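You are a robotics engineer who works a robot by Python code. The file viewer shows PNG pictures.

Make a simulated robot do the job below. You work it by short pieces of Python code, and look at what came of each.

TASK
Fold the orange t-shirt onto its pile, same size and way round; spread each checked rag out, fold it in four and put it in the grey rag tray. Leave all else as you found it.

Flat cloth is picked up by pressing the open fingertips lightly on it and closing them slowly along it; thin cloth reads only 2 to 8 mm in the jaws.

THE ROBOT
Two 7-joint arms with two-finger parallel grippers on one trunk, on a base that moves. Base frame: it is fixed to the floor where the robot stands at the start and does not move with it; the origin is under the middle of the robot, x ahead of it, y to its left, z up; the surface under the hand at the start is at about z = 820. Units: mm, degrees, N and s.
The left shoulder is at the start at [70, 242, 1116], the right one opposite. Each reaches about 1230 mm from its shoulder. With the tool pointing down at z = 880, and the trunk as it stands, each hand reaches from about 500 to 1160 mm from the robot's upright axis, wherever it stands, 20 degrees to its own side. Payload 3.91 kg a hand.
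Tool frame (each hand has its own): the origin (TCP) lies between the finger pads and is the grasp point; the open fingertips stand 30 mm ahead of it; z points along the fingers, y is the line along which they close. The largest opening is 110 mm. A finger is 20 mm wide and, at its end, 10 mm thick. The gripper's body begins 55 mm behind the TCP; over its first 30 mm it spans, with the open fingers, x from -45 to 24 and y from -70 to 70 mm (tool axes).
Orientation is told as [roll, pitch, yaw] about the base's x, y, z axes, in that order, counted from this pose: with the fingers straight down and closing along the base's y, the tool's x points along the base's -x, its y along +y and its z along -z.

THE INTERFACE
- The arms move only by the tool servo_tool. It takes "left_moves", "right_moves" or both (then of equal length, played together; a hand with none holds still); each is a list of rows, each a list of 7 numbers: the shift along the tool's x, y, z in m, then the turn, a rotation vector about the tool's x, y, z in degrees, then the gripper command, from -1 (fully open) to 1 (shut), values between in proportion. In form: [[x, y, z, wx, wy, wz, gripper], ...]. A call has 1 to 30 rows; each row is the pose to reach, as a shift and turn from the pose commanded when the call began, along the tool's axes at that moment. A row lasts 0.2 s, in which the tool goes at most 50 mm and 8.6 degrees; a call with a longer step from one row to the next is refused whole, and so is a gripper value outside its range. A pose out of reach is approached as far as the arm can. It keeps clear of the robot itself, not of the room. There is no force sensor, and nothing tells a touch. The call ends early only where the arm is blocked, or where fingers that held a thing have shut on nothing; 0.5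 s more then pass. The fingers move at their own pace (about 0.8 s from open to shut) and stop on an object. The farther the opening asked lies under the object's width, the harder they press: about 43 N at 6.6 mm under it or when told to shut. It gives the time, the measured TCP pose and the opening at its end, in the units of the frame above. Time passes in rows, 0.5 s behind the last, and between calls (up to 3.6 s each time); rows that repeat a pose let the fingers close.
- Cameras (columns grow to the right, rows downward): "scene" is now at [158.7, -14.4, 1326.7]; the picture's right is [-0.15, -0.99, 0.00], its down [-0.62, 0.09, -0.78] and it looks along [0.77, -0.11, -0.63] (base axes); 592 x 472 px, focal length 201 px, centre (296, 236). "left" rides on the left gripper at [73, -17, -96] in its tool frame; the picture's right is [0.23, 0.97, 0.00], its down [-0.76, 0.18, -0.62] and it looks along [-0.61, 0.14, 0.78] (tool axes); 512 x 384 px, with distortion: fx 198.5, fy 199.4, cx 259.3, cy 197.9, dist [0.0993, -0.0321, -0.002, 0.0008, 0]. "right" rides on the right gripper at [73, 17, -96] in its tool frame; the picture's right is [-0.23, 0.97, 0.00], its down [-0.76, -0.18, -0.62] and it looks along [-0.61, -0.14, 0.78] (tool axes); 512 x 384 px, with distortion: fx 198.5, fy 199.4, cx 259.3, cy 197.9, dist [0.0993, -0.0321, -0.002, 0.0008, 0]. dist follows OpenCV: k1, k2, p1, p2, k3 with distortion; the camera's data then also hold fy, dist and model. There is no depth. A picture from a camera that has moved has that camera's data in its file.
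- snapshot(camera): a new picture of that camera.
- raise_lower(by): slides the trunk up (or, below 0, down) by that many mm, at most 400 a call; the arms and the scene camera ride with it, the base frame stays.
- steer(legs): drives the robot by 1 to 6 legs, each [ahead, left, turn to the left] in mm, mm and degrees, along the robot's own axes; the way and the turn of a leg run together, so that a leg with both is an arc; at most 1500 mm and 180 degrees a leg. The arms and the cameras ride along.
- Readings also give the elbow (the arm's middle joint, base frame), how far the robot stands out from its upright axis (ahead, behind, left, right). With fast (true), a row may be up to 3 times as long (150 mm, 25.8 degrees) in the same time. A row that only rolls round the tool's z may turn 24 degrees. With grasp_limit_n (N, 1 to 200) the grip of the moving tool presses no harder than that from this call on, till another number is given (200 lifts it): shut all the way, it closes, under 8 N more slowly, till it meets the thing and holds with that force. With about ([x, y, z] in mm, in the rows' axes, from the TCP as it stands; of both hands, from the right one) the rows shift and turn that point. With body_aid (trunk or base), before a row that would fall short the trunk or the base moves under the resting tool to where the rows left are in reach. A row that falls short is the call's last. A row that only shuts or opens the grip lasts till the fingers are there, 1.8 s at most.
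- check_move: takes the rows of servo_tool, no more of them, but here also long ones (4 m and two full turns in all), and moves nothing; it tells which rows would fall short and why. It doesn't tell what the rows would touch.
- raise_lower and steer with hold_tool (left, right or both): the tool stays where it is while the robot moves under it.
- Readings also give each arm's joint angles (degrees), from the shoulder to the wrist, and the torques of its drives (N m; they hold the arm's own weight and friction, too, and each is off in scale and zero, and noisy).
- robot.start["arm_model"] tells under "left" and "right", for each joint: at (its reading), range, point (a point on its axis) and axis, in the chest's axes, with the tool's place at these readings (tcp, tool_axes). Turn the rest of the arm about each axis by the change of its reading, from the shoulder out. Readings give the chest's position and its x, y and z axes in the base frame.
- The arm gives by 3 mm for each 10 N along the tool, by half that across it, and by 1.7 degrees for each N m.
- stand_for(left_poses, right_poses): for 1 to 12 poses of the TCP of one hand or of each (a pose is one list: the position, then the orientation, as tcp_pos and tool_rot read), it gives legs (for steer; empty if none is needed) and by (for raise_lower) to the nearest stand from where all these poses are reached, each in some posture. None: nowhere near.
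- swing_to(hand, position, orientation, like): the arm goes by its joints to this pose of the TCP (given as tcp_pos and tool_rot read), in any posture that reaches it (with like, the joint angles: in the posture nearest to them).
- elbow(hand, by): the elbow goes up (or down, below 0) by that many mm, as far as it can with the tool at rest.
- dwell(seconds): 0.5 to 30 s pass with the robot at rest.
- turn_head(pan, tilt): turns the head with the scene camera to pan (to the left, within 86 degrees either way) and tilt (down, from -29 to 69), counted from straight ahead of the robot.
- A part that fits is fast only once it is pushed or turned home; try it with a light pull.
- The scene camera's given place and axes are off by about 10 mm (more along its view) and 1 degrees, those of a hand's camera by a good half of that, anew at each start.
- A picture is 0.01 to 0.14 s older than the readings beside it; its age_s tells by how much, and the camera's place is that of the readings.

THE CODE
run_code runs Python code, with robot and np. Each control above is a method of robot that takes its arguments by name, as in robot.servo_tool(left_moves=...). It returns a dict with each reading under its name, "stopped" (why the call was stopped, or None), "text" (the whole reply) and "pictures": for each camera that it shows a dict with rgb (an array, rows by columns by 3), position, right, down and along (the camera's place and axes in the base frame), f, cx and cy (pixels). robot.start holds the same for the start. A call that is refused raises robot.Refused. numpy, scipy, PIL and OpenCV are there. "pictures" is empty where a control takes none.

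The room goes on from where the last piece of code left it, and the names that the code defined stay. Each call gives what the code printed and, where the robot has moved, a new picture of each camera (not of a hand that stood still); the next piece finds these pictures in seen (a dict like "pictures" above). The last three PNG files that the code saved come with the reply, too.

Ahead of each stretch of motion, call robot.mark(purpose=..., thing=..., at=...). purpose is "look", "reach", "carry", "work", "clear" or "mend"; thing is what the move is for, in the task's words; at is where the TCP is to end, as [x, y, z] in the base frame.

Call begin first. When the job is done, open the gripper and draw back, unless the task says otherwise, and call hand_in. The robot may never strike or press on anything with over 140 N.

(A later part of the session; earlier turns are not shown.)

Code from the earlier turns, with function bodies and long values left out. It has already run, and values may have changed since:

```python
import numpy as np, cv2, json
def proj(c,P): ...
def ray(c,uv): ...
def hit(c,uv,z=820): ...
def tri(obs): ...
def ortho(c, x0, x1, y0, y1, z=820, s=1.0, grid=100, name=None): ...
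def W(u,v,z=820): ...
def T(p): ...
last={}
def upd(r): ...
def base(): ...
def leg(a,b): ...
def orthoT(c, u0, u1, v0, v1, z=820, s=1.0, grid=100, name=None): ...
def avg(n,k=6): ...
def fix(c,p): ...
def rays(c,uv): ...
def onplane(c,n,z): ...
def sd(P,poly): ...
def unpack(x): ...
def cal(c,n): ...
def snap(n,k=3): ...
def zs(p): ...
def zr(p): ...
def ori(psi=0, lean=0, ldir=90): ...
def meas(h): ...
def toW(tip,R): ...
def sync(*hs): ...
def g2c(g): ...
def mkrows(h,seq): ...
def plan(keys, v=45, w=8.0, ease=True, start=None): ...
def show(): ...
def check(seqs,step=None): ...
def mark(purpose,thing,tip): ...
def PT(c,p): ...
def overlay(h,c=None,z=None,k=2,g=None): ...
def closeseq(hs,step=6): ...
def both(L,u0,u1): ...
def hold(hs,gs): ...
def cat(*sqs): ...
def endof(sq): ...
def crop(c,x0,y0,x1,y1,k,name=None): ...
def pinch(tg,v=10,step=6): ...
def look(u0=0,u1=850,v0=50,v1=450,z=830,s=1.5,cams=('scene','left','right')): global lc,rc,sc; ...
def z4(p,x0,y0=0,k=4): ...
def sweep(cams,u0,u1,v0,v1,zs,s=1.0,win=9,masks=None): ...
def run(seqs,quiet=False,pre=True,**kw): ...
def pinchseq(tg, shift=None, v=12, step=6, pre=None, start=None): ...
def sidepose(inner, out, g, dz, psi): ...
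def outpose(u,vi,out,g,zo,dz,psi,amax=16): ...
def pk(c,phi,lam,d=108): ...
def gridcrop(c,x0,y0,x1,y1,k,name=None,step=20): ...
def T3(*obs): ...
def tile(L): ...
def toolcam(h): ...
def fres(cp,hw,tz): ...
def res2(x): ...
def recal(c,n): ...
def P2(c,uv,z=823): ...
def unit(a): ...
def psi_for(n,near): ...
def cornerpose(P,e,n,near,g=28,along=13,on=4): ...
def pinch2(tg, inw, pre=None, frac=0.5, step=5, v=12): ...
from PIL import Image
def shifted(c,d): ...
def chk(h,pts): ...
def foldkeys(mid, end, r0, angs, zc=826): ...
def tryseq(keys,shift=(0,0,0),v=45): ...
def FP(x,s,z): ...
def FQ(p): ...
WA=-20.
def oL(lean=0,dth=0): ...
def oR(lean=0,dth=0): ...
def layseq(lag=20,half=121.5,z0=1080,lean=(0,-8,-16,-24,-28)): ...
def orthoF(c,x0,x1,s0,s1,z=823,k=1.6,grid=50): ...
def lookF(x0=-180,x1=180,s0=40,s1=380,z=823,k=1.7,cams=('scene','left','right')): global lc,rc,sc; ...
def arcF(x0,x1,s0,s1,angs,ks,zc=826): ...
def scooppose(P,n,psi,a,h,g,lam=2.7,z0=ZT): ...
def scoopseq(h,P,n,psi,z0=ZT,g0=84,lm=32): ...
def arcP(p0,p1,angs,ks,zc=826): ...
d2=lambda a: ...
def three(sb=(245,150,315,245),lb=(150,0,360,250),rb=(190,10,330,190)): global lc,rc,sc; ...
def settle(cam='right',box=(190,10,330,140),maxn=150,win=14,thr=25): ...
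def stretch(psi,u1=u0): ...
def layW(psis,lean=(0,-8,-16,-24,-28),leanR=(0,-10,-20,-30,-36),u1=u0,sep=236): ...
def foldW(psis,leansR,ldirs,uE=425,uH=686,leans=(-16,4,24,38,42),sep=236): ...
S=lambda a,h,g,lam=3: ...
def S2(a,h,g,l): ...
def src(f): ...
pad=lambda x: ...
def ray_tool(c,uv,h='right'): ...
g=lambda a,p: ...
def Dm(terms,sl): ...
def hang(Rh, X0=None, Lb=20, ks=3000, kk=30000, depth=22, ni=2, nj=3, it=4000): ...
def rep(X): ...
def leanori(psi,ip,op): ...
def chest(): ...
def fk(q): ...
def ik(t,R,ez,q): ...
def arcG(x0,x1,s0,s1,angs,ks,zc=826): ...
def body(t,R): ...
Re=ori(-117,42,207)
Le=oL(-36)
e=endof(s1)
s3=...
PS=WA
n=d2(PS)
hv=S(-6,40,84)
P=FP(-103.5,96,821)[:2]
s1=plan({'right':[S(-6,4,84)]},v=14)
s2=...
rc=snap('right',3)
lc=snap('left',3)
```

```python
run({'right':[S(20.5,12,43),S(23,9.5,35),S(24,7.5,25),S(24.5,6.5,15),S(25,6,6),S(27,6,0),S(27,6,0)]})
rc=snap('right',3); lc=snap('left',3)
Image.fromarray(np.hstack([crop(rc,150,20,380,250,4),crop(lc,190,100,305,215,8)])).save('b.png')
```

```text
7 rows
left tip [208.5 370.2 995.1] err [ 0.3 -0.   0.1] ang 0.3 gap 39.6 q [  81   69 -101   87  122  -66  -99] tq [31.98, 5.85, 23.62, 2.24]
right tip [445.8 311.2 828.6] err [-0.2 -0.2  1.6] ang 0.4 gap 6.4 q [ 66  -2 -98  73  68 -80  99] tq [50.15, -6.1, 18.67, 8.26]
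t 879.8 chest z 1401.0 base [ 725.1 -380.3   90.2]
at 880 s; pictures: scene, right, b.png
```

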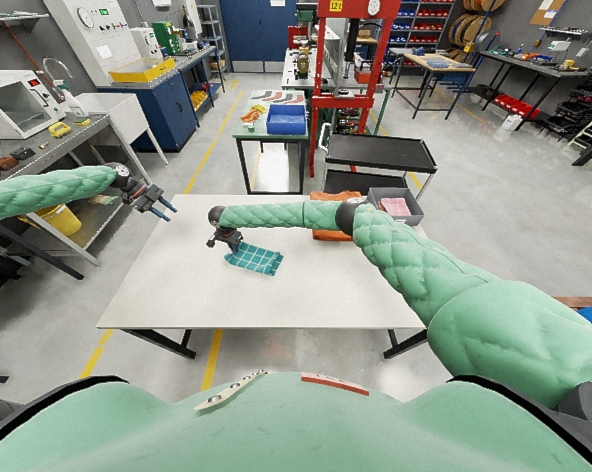

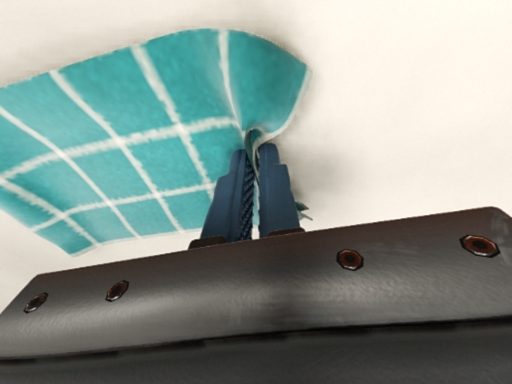

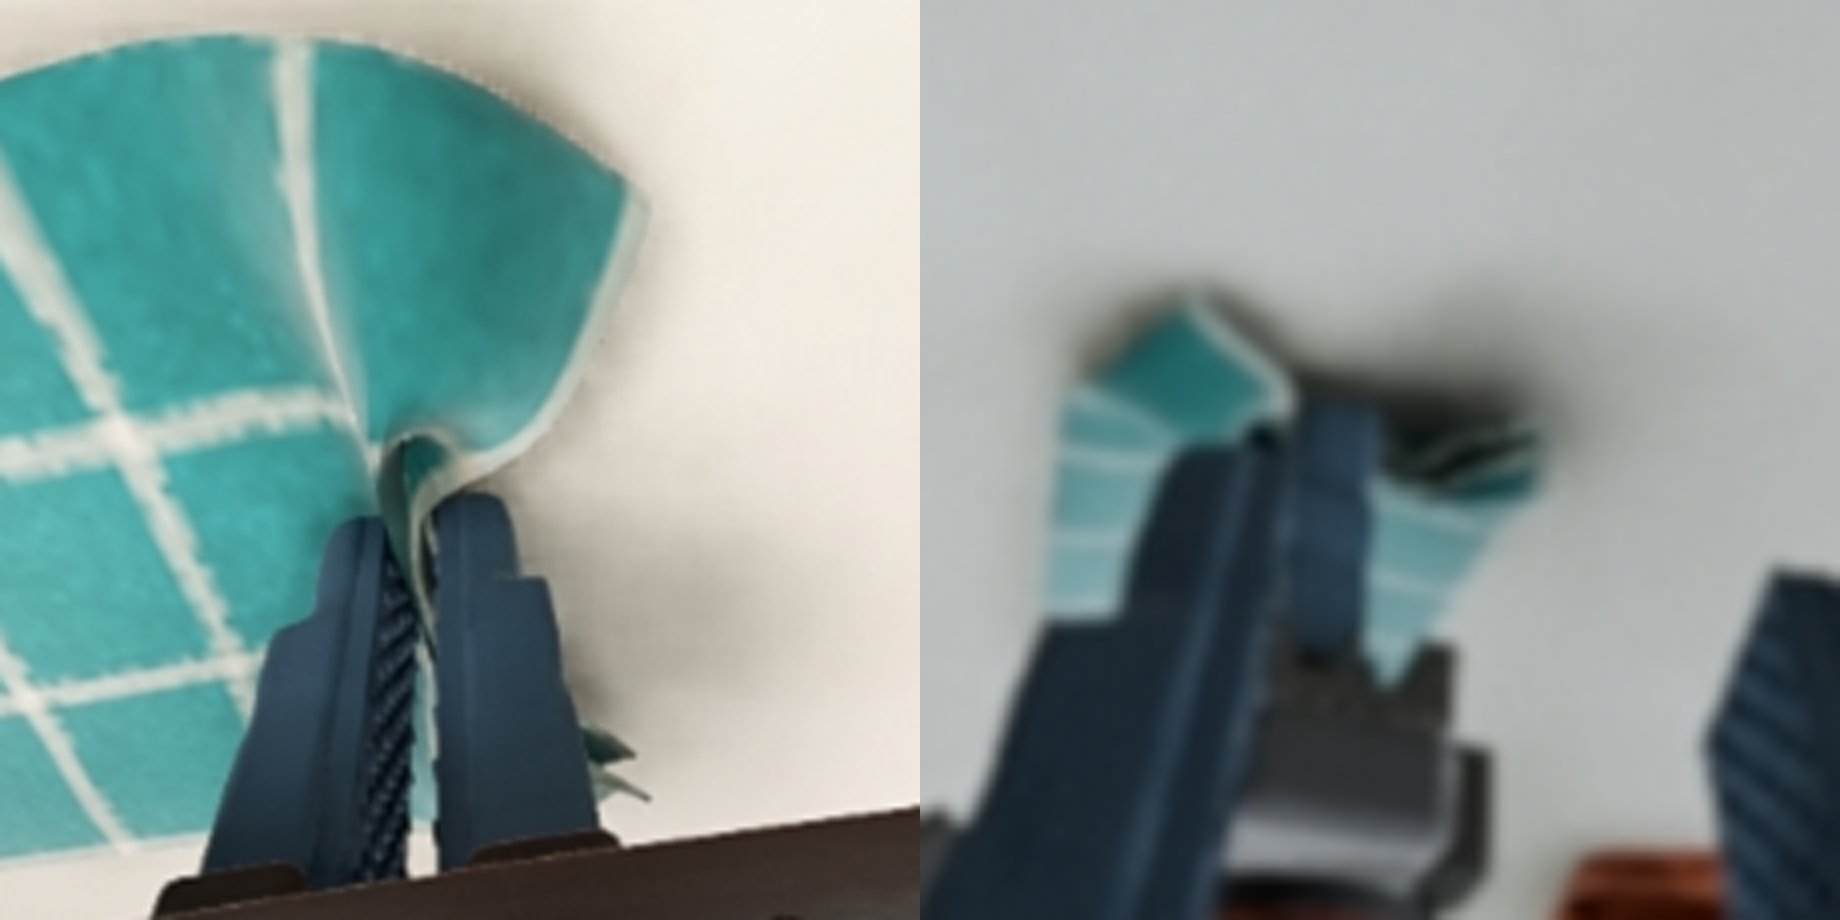

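```python
mark('mend','teal checked rag',S(22,8,24)[0])
run({'right':[S(23,8,16),S(22,9,26)]})
rc=snap('right',3); lc=snap('left',3)
Image.fromarray(np.hstack([crop(rc,150,20,380,250,4),crop(lc,190,100,305,215,8)])).save('c.png')
```

```text
2 rows
left tip [208.7 370.  995.5] err [ 0.5 -0.2  0.5] ang 0.3 gap 39.6 q [  81   69 -101   87  122  -66  -99] tq [31.6, 6.32, 23.06, 1.31]
right tip [453.2 308.1 830.5] err [-0.3 -0.5 -0.1] ang 0.5 gap 26.4 q [ 66  -1 -97  75  68 -80 100] tq [52.63, -6.32, 20.04, 9.26]
t 880.7 chest z 1400.9 base [ 725.1 -380.2   90.2]
at 881 s; pictures: scene, right, c.png
```

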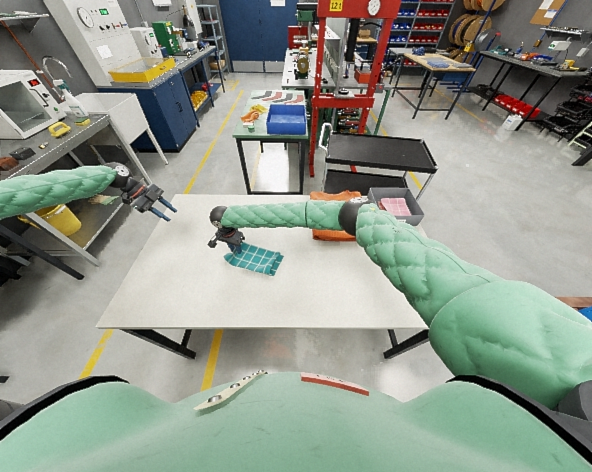

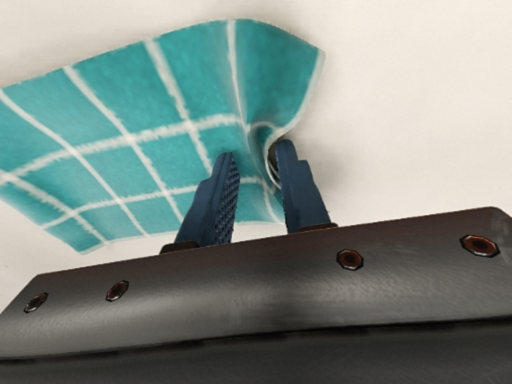

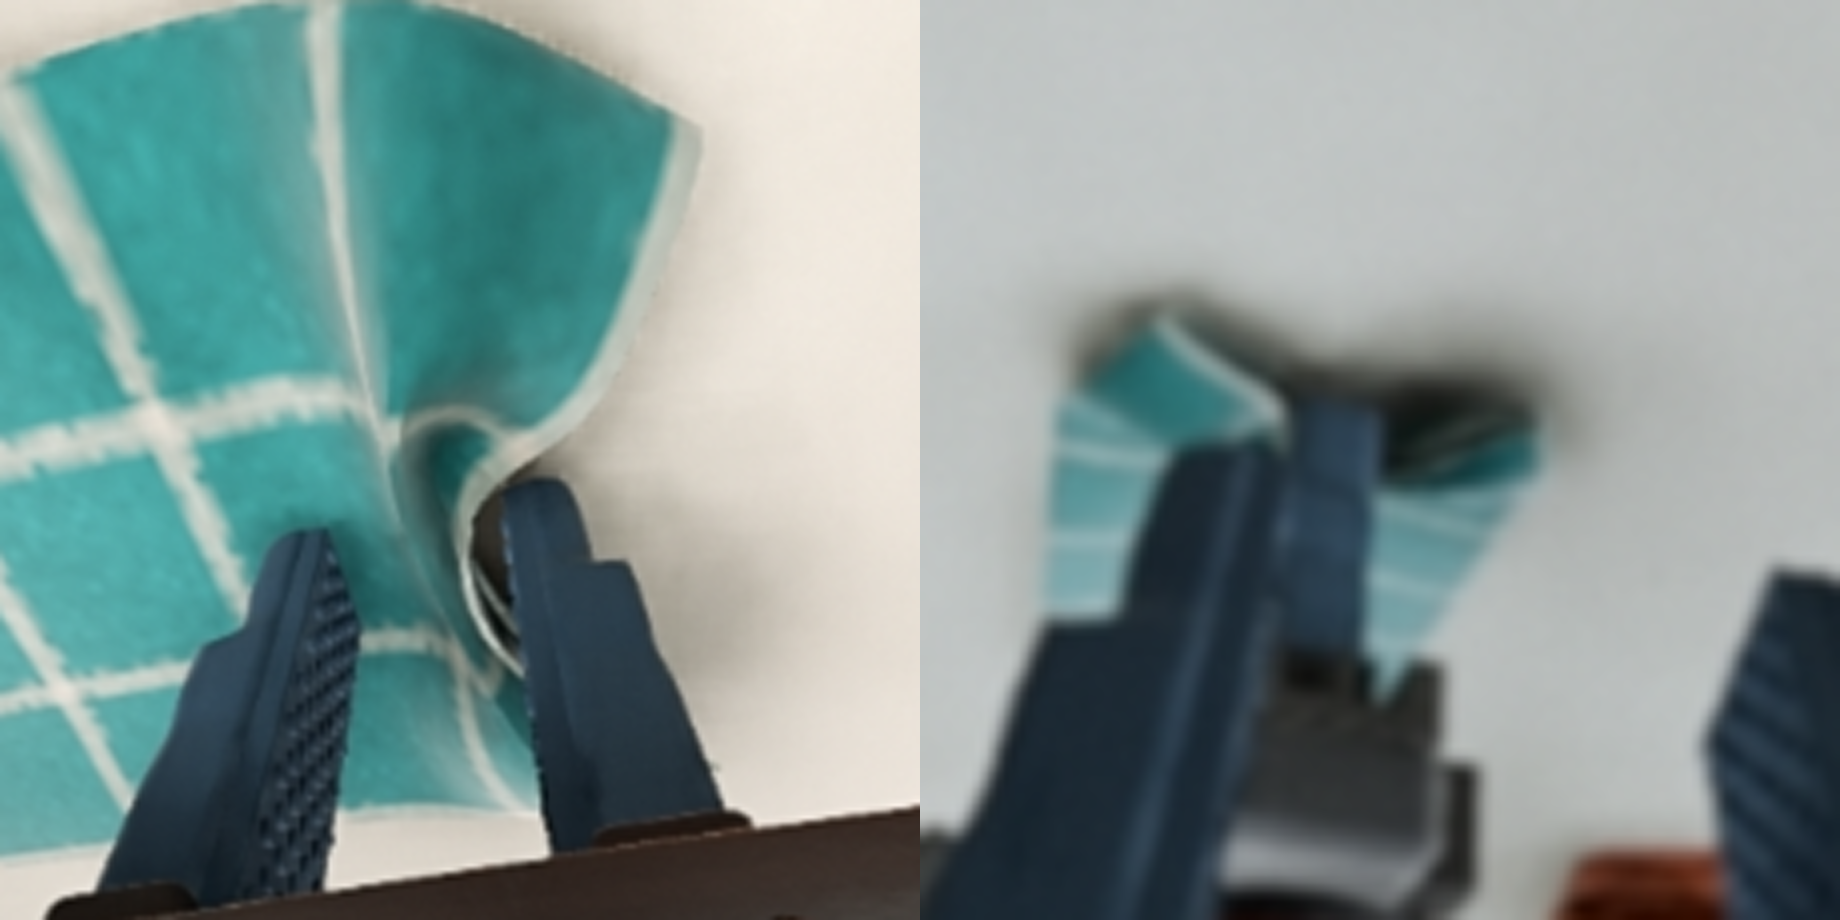

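```python
run({'right':[S(18,12,26),S(13,16,26)]})
rc=snap('right',3); lc=snap('left',3)
Image.fromarray(np.hstack([crop(rc,150,20,380,250,4),crop(lc,190,100,305,215,8)])).save('b.png')
```

```text
2 rows
left tip [208.4 370.2 995.4] err [ 0.2 -0.   0.4] ang 0.3 gap 39.6 q [  81   69 -101   87  122  -66  -99] tq [31.83, 5.67, 22.68, 1.82]
right tip [445.3 311.8 837.5] err [ 0.3  0.1 -0.1] ang 0.4 gap 26.4 q [ 67  -2 -98  74  69 -80  99] tq [50.65, -6.67, 20.13, 10.05]
t 881.5 chest z 1401.2 base [ 725.1 -380.2   90.2]
at 882 s; pictures: scene, right, b.png
```

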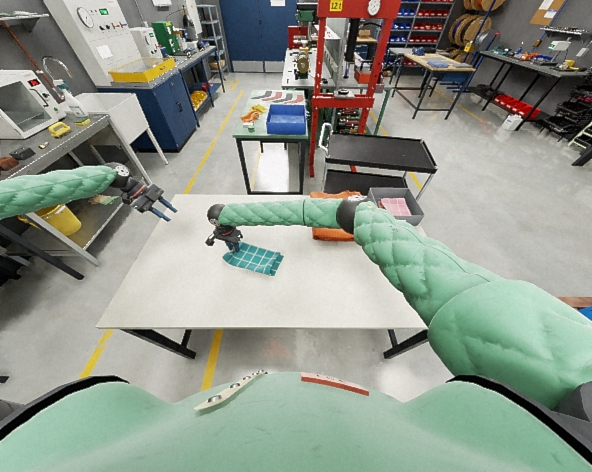

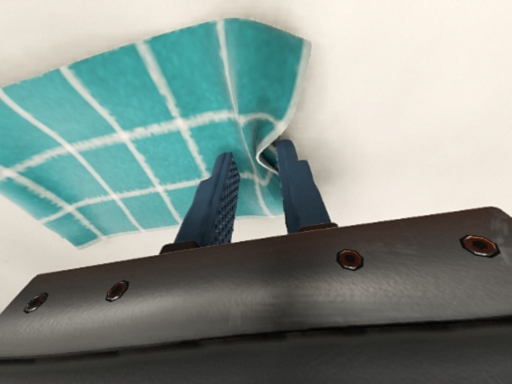

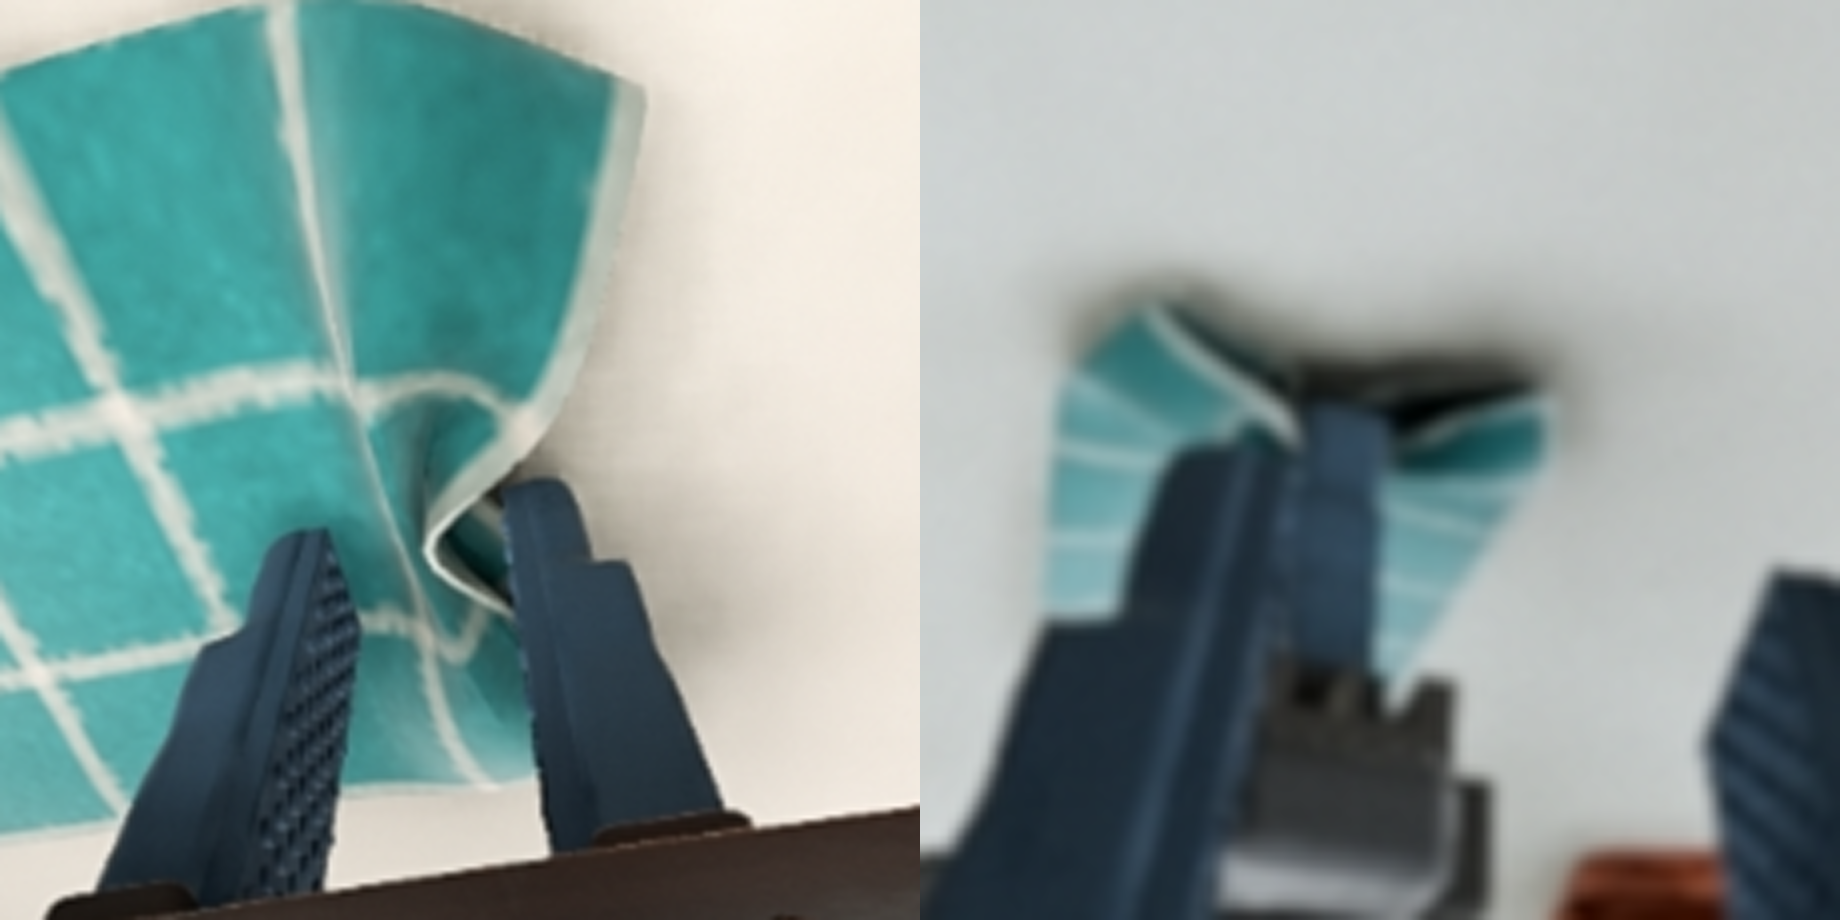

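```python
run(plan({'right':[S(-3,15,42),S(-18,14,58)]},v=9))
rc=snap('right',3); lc=snap('left',3)
Image.fromarray(np.hstack([crop(rc,130,0,380,250,4),crop(lc,185,95,310,220,8)])).save('c.png')
```

```text
2 rows
left tip [208.3 370.2 995. ] err [ 0.  0. -0.] ang 0.3 gap 39.6 q [  81   69 -101   87  122  -66  -99] tq [32.56, 5.96, 22.23, 2.12]
right tip [430.4 316.5 836.5] err [-0.5 -0.4  0. ] ang 0.4 gap 58.4 q [ 66  -3 -97  72  69 -80  98] tq [53.39, -6.46, 20.03, 9.53]
t 882.5 chest z 1401.3 base [ 725.1 -380.2   90.2]
at 882 s; pictures: scene, right, c.png
```

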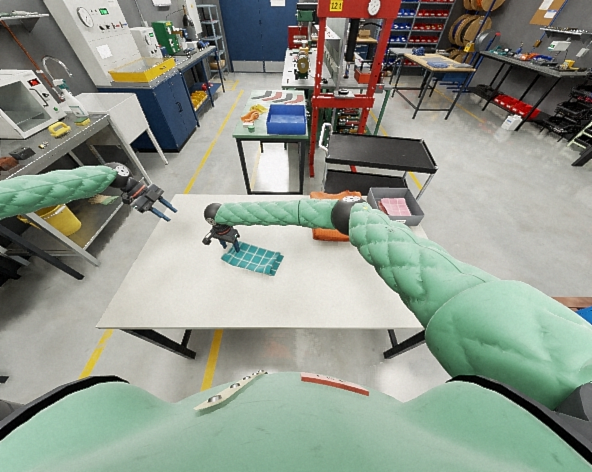

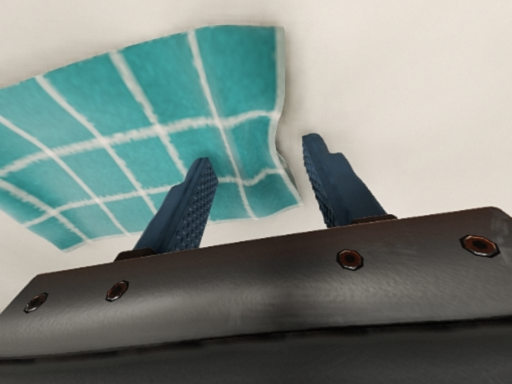

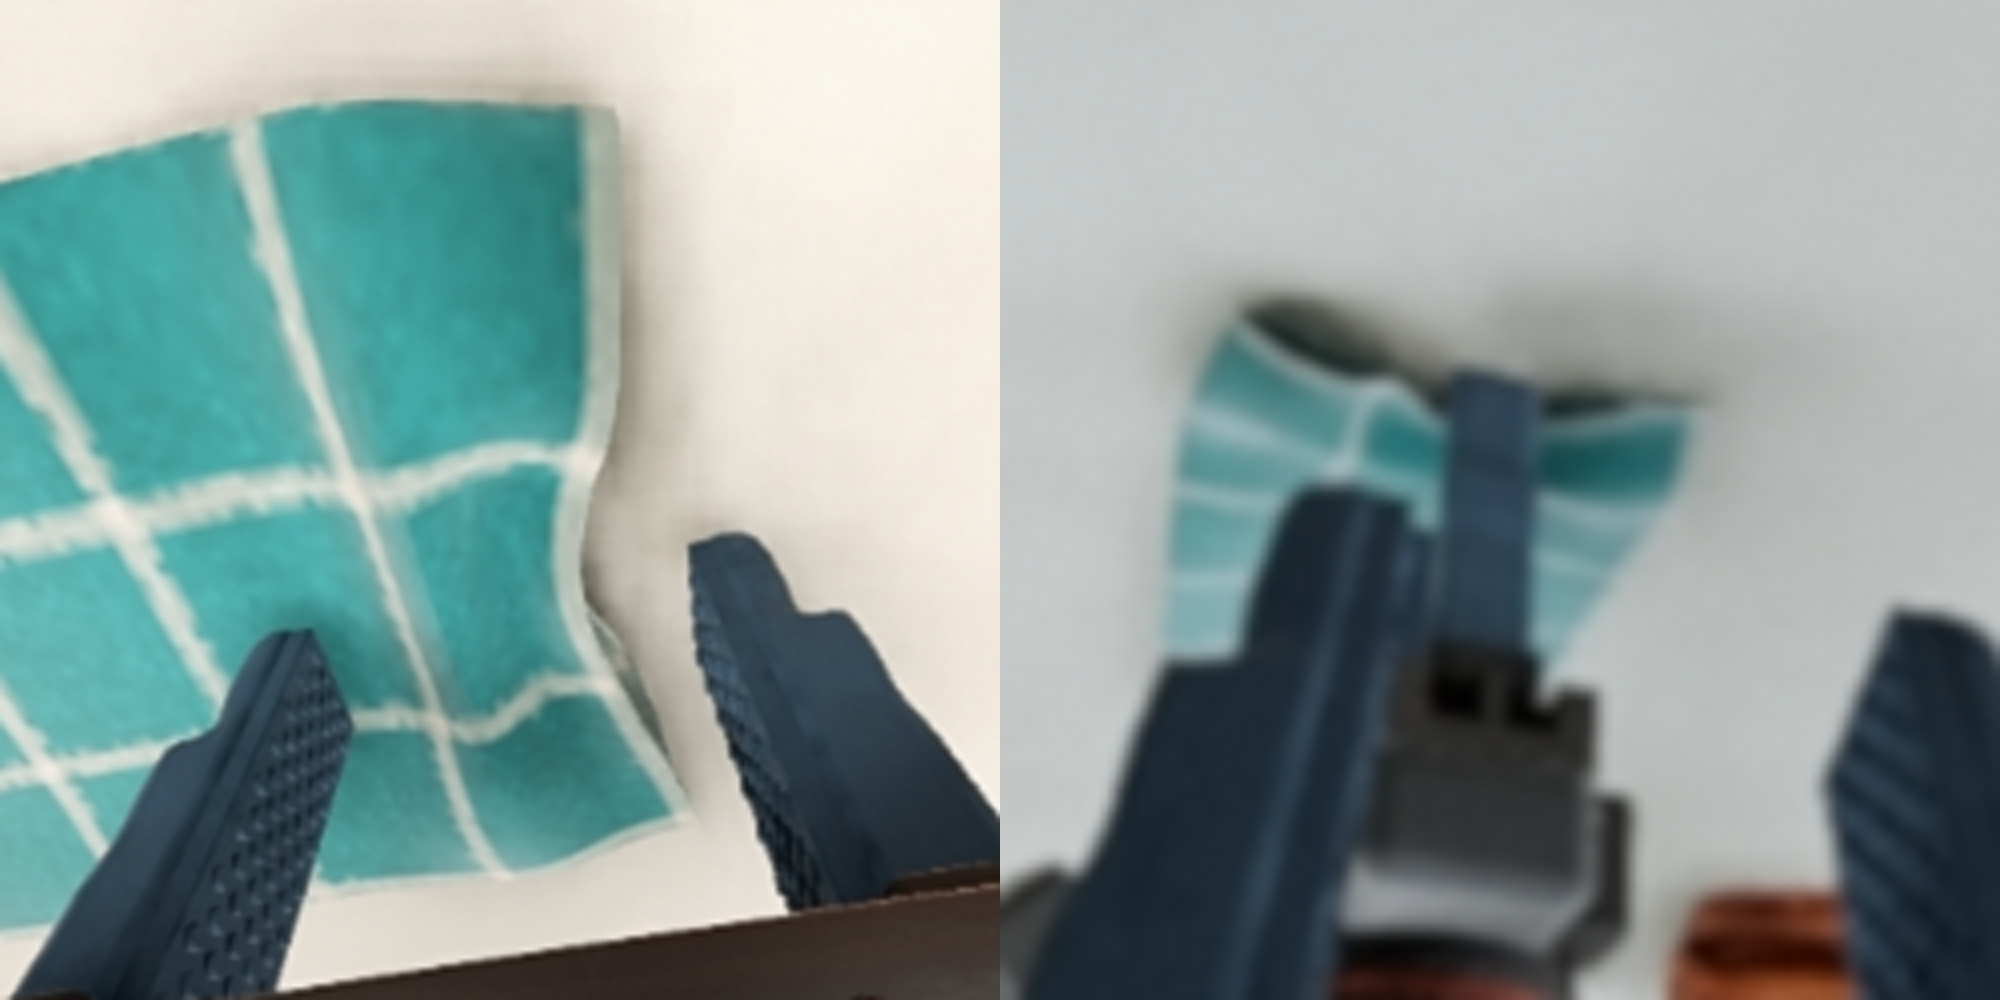

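```python
rc=snap('right',8); lc=snap('left',8)
def AH(p):
    d=np.array(p)[:2]-P; return np.round([d@n[:2],d@d2(PS+90)[:2],p[2]-821],1)
for nm,uv in dict(e_line1=(279.5,115.5),e_mid=(275.5,140),e_mid2=(278,157),e_line2=(286,171.5),low=(283,155),low2=(290,172),valley2=(267,170),ridge2=(248,183),ridge1=(226,123),valley1=(261,112)).items():
    print(nm,[AH(P2(rc,uv,z)).tolist() for z in (823,831,839)])
print(AH(T3((rc,(279.5,115.5)),(lc,(185+368/8-.5,95+385/8-.5)))[0]))
Image.fromarray(np.hstack([g(crop(rc,215,95,325,215,8),.8),g(crop(lc,205,120,285,180,16),.7)])).save('b.png')
```

```text
e_line1 [[-7.0, -20.9, 2.0], [-7.2, -23.4, 10.0], [-7.4, -25.8, 18.0]]
e_mid [[-2.1, -6.1, 2.0], [-2.6, -9.4, 10.0], [-3.1, -12.8, 18.0]]
e_mid2 [[-1.9, 6.6, 2.0], [-2.4, 2.5, 10.0], [-2.8, -1.7, 18.0]]
e_line2 [[-5.9, 19.6, 2.0], [-6.2, 14.6, 10.0], [-6.4, 9.7, 18.0]]
low [[-5.6, 5.8, 2.0], [-5.8, 1.7, 10.0], [-6.1, -2.4, 18.0]]
low2 [[-8.8, 20.6, 2.0], [-8.9, 15.6, 10.0], [-8.9, 10.6, 18.0]]
valley2 [[7.9, 15.6, 2.0], [6.8, 10.9, 10.0], [5.7, 6.2, 18.0]]
ridge2 [[25.1, 24.5, 2.0], [22.9, 19.3, 10.0], [20.8, 14.0, 18.0]]
ridge1 [[27.4, -23.2, 2.0], [25.1, -25.5, 10.0], [22.8, -27.9, 18.0]]
valley1 [[3.8, -25.2, 2.0], [3.0, -27.4, 10.0], [2.1, -29.6, 18.0]]
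[ -7.4 -25.7  12.3]
at 882 s; pictures: none, as the robot has not moved
```

View /workdir/runs/start0/b.png

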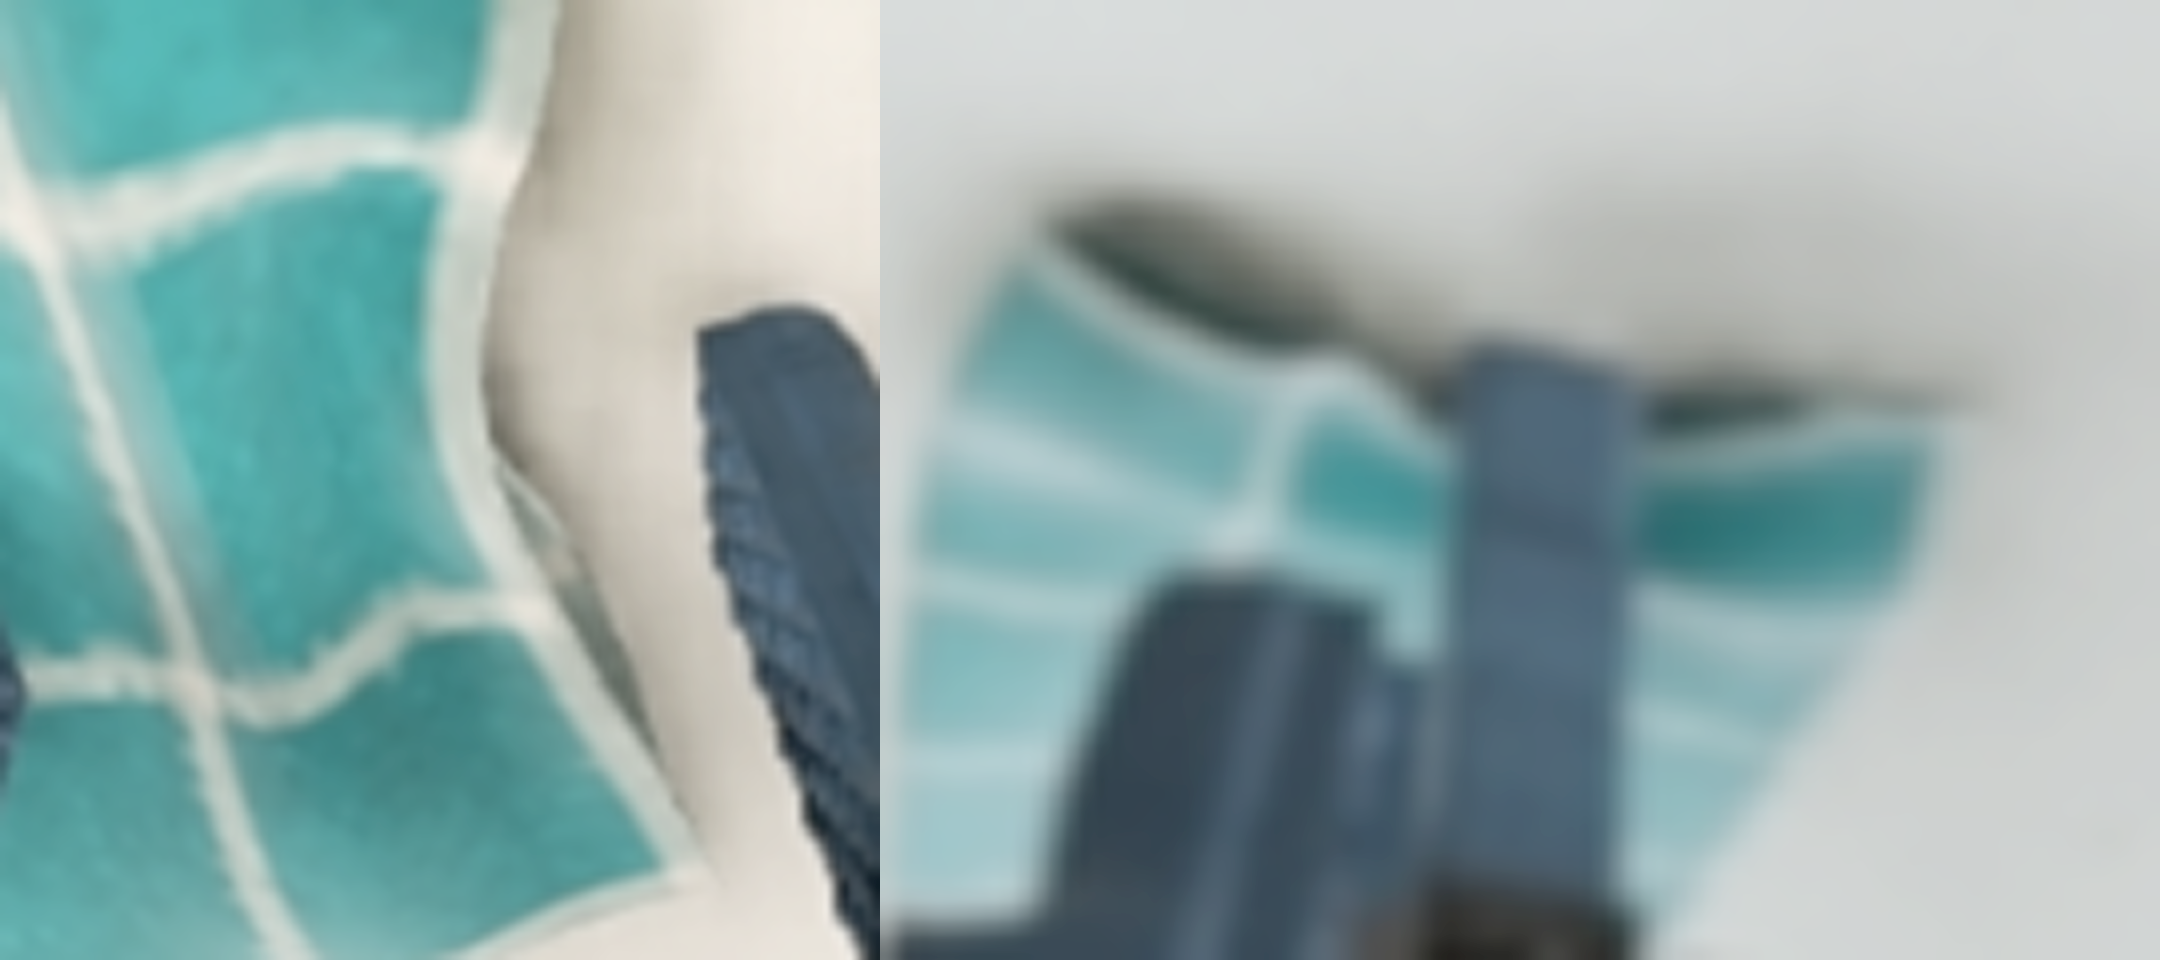

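```python
P=P-2*d2(PS+90)[:2]
run({'right':[S(-18,20,44,5),S(-17.5,20,29,7),S(-17.5,10,29,7),S(-17.5,3,29,7),S(-17.5,-1.3,29,7)]})
rc=snap('right',6); lc=snap('left',6)
Image.fromarray(np.hstack([g(crop(rc,200,85,330,215,7),.8),g(crop(lc,205,120,285,185,14),.7)])).save('c.png')
```

```text
5 rows
left tip [208.3 369.9 995.4] err [ 0.  -0.3  0.4] ang 0.3 gap 39.6 q [  81   69 -101   87  122  -66  -99] tq [31.59, 5.07, 22.68, 2.35]
right tip [416.8 319.4 822.4] err [-0.2 -0.4  0.9] ang 0.5 gap 29.2 q [ 66  -7 -98  65  70 -83  96] tq [50.05, -7.78, 17.34, 8.93]
t 883.8 chest z 1401.4 base [ 725.1 -380.2   90.2]
at 884 s; pictures: scene, right
```

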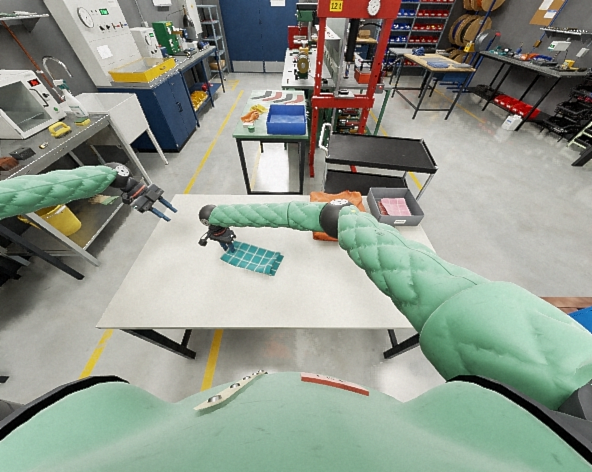

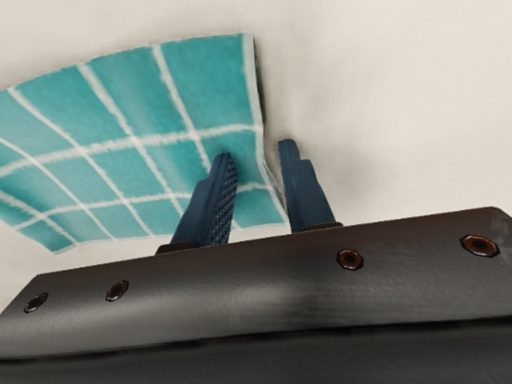

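View /workdir/runs/start0/c.png

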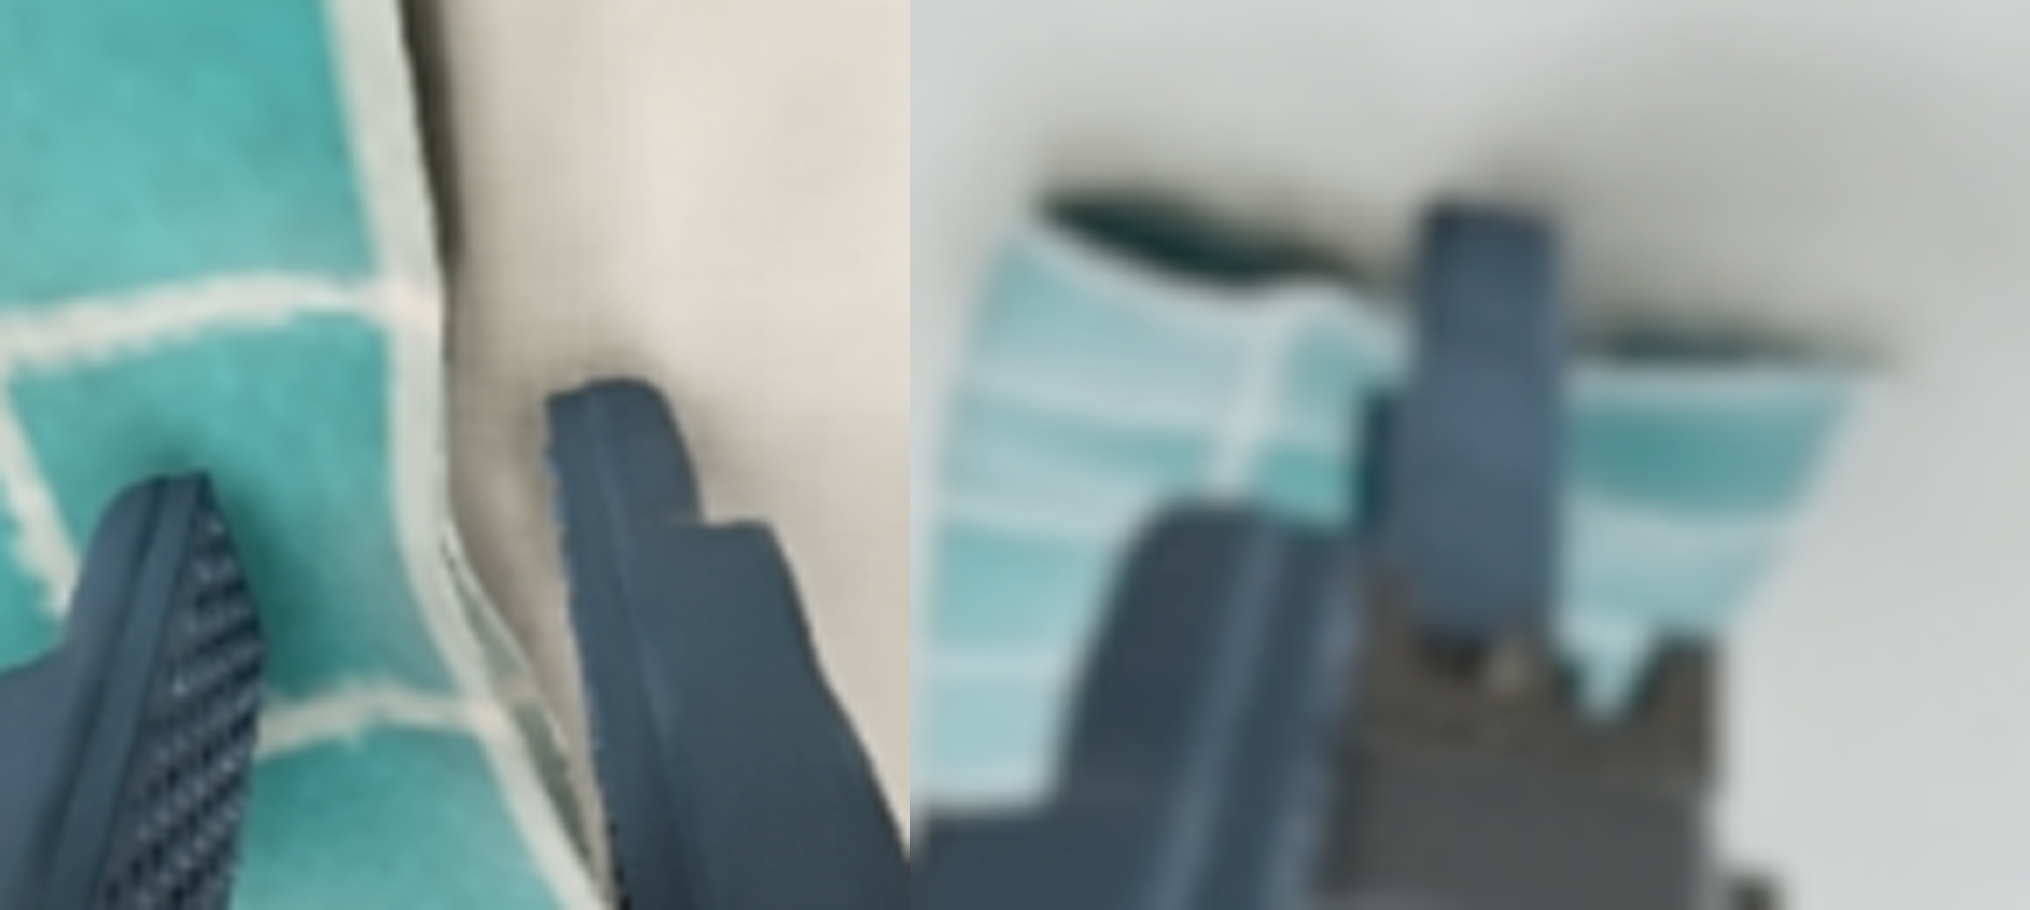

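```python
run({'right':[S(-12.5,-1.3,24,7),S(-8,-1,19,7),S(-3.5,1,14,7),S(2,2.5,8,7),S(8,3.5,0,7),S(8,3.8,0,7)]})
rc=snap('right',4); lc=snap('left',4)
Image.fromarray(np.hstack([g(crop(rc,200,85,330,215,7),.8),g(crop(lc,205,120,285,185,14),.7)])).save('b.png')
```

```text
6 rows
left tip [208.5 370.2 995.3] err [ 0.3 -0.   0.3] ang 0.3 gap 39.6 q [  81   69 -101   87  122  -66  -99] tq [32.25, 6.86, 23.32, 1.71]
right tip [427.3 315.5 823.9] err [-0.1 -0.5 -0.9] ang 0.5 gap 2.4 q [ 66  -6 -98  68  71 -83  97] tq [52.17, -7.92, 19.27, 9.14]
t 885.1 chest z 1400.5 base [ 725.1 -380.3   90.2]
at 885 s; pictures: scene, right
```

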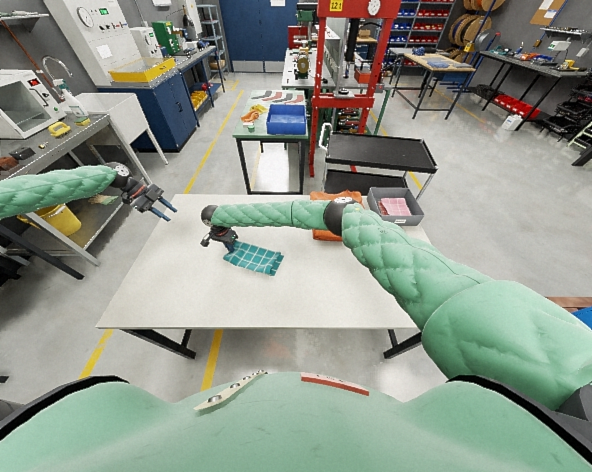

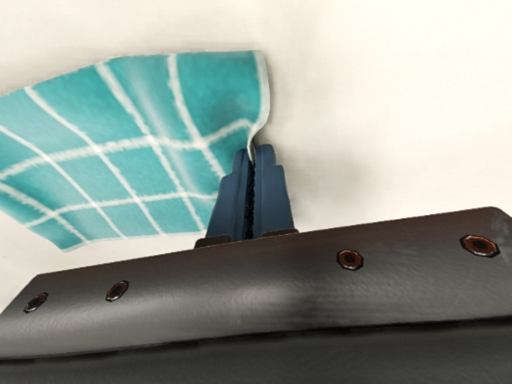

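View /workdir/runs/start0/b.png

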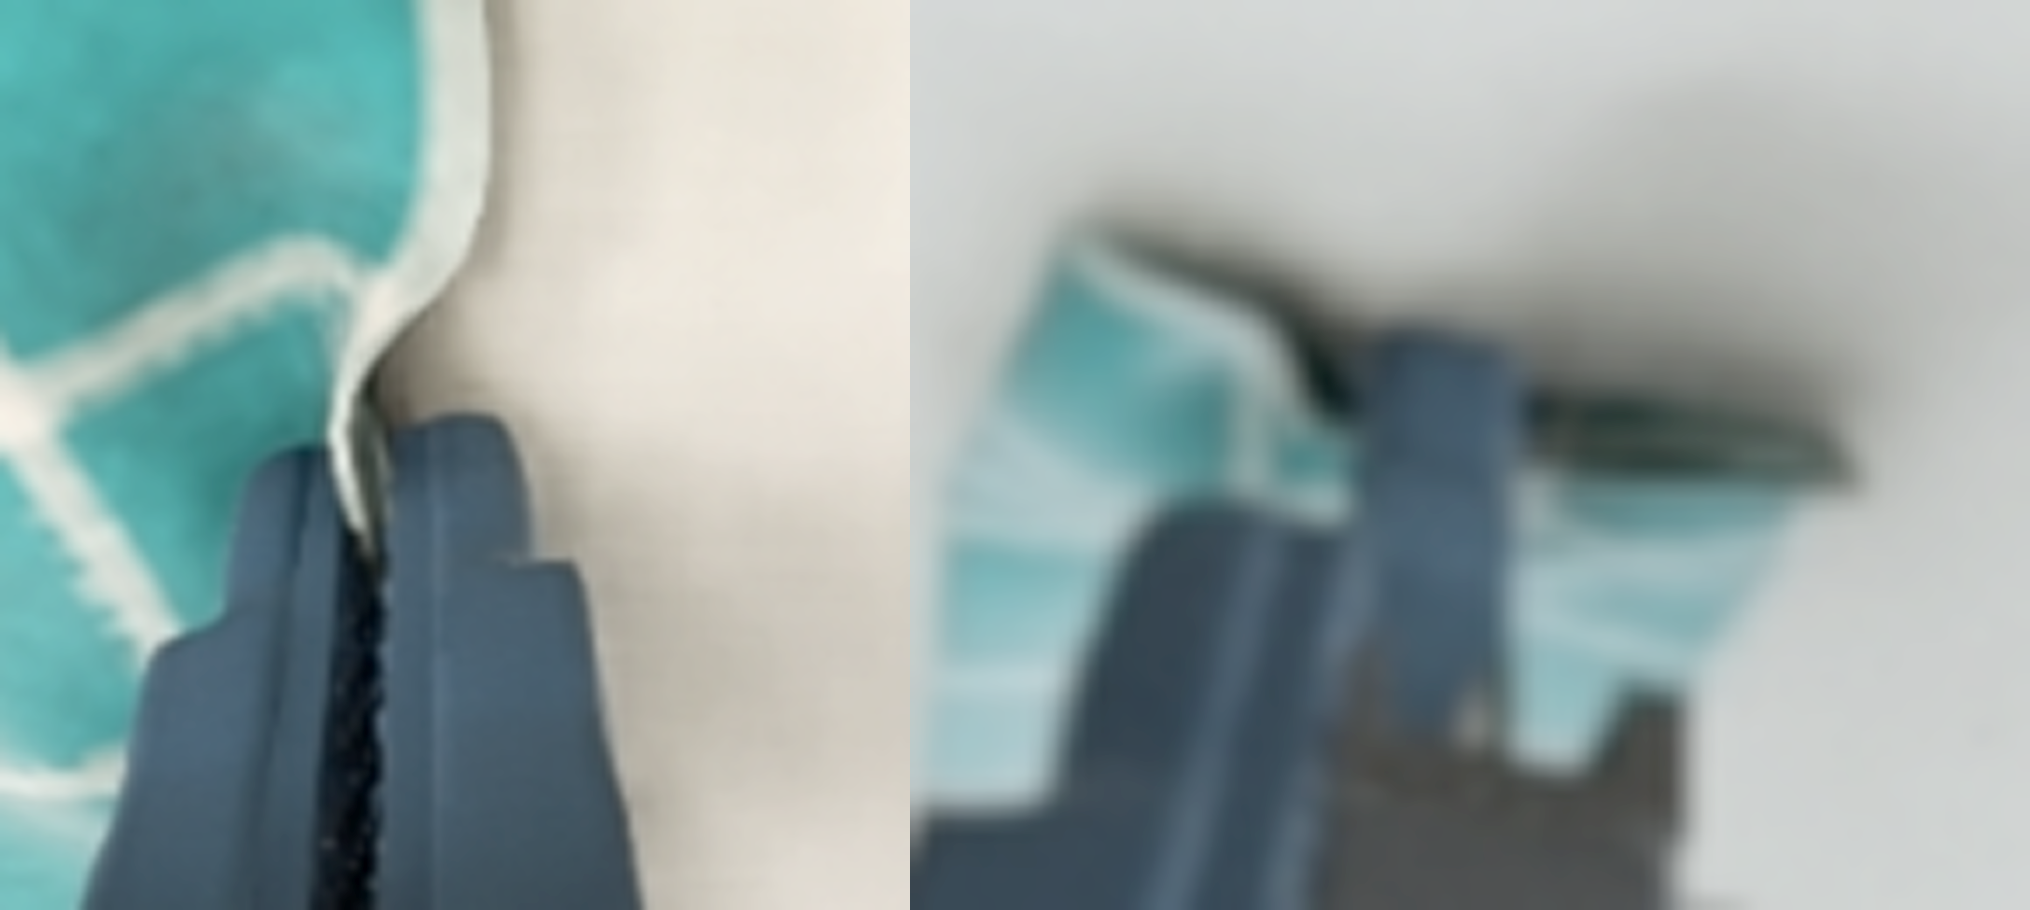

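```python
Rh=ori(-20,0,0)
s1=plan({'right':[(FP(-82,94,862),ori(PS,4,PS),0),(FP(0,94,955),Rh,0),(FP(95,94,1050),Rh,0),(FP(140,98,1105),ori(-15),0),((720,285,1168),ori(-5),0)]},v=[18,28,28,24,24])
mark('carry','teal checked rag',(720,285,1168))
run(s1)
rc=snap('right',3); lc=snap('left',3); sc=snap('scene',6)
Image.fromarray(np.hstack([crop(rc,190,0,320,200,4),crop(sc,272,185,312,265,10),crop(lc,200,190,300,270,10)])).save('c.png')
```

```text
21 rows
left tip [208.2 370.2 995. ] err [-0.  0. -0.] ang 0.3 gap 39.6 q [  82   69 -103   86  122  -66 -100] tq [32.82, 6.63, 22.61, 1.4]
right tip [ 720.1  287.  1167.5] err [ 0.1  2.  -0.5] ang 0.4 gap 2.4 q [ 84  31 -84 114  86 -95  87] tq [51.57, 2.31, 21.85, 5.53]
t 889.8 chest z 1400.3 base [ 725.1 -380.3   90.2]
at 892 s; pictures: scene, right, c.png
```

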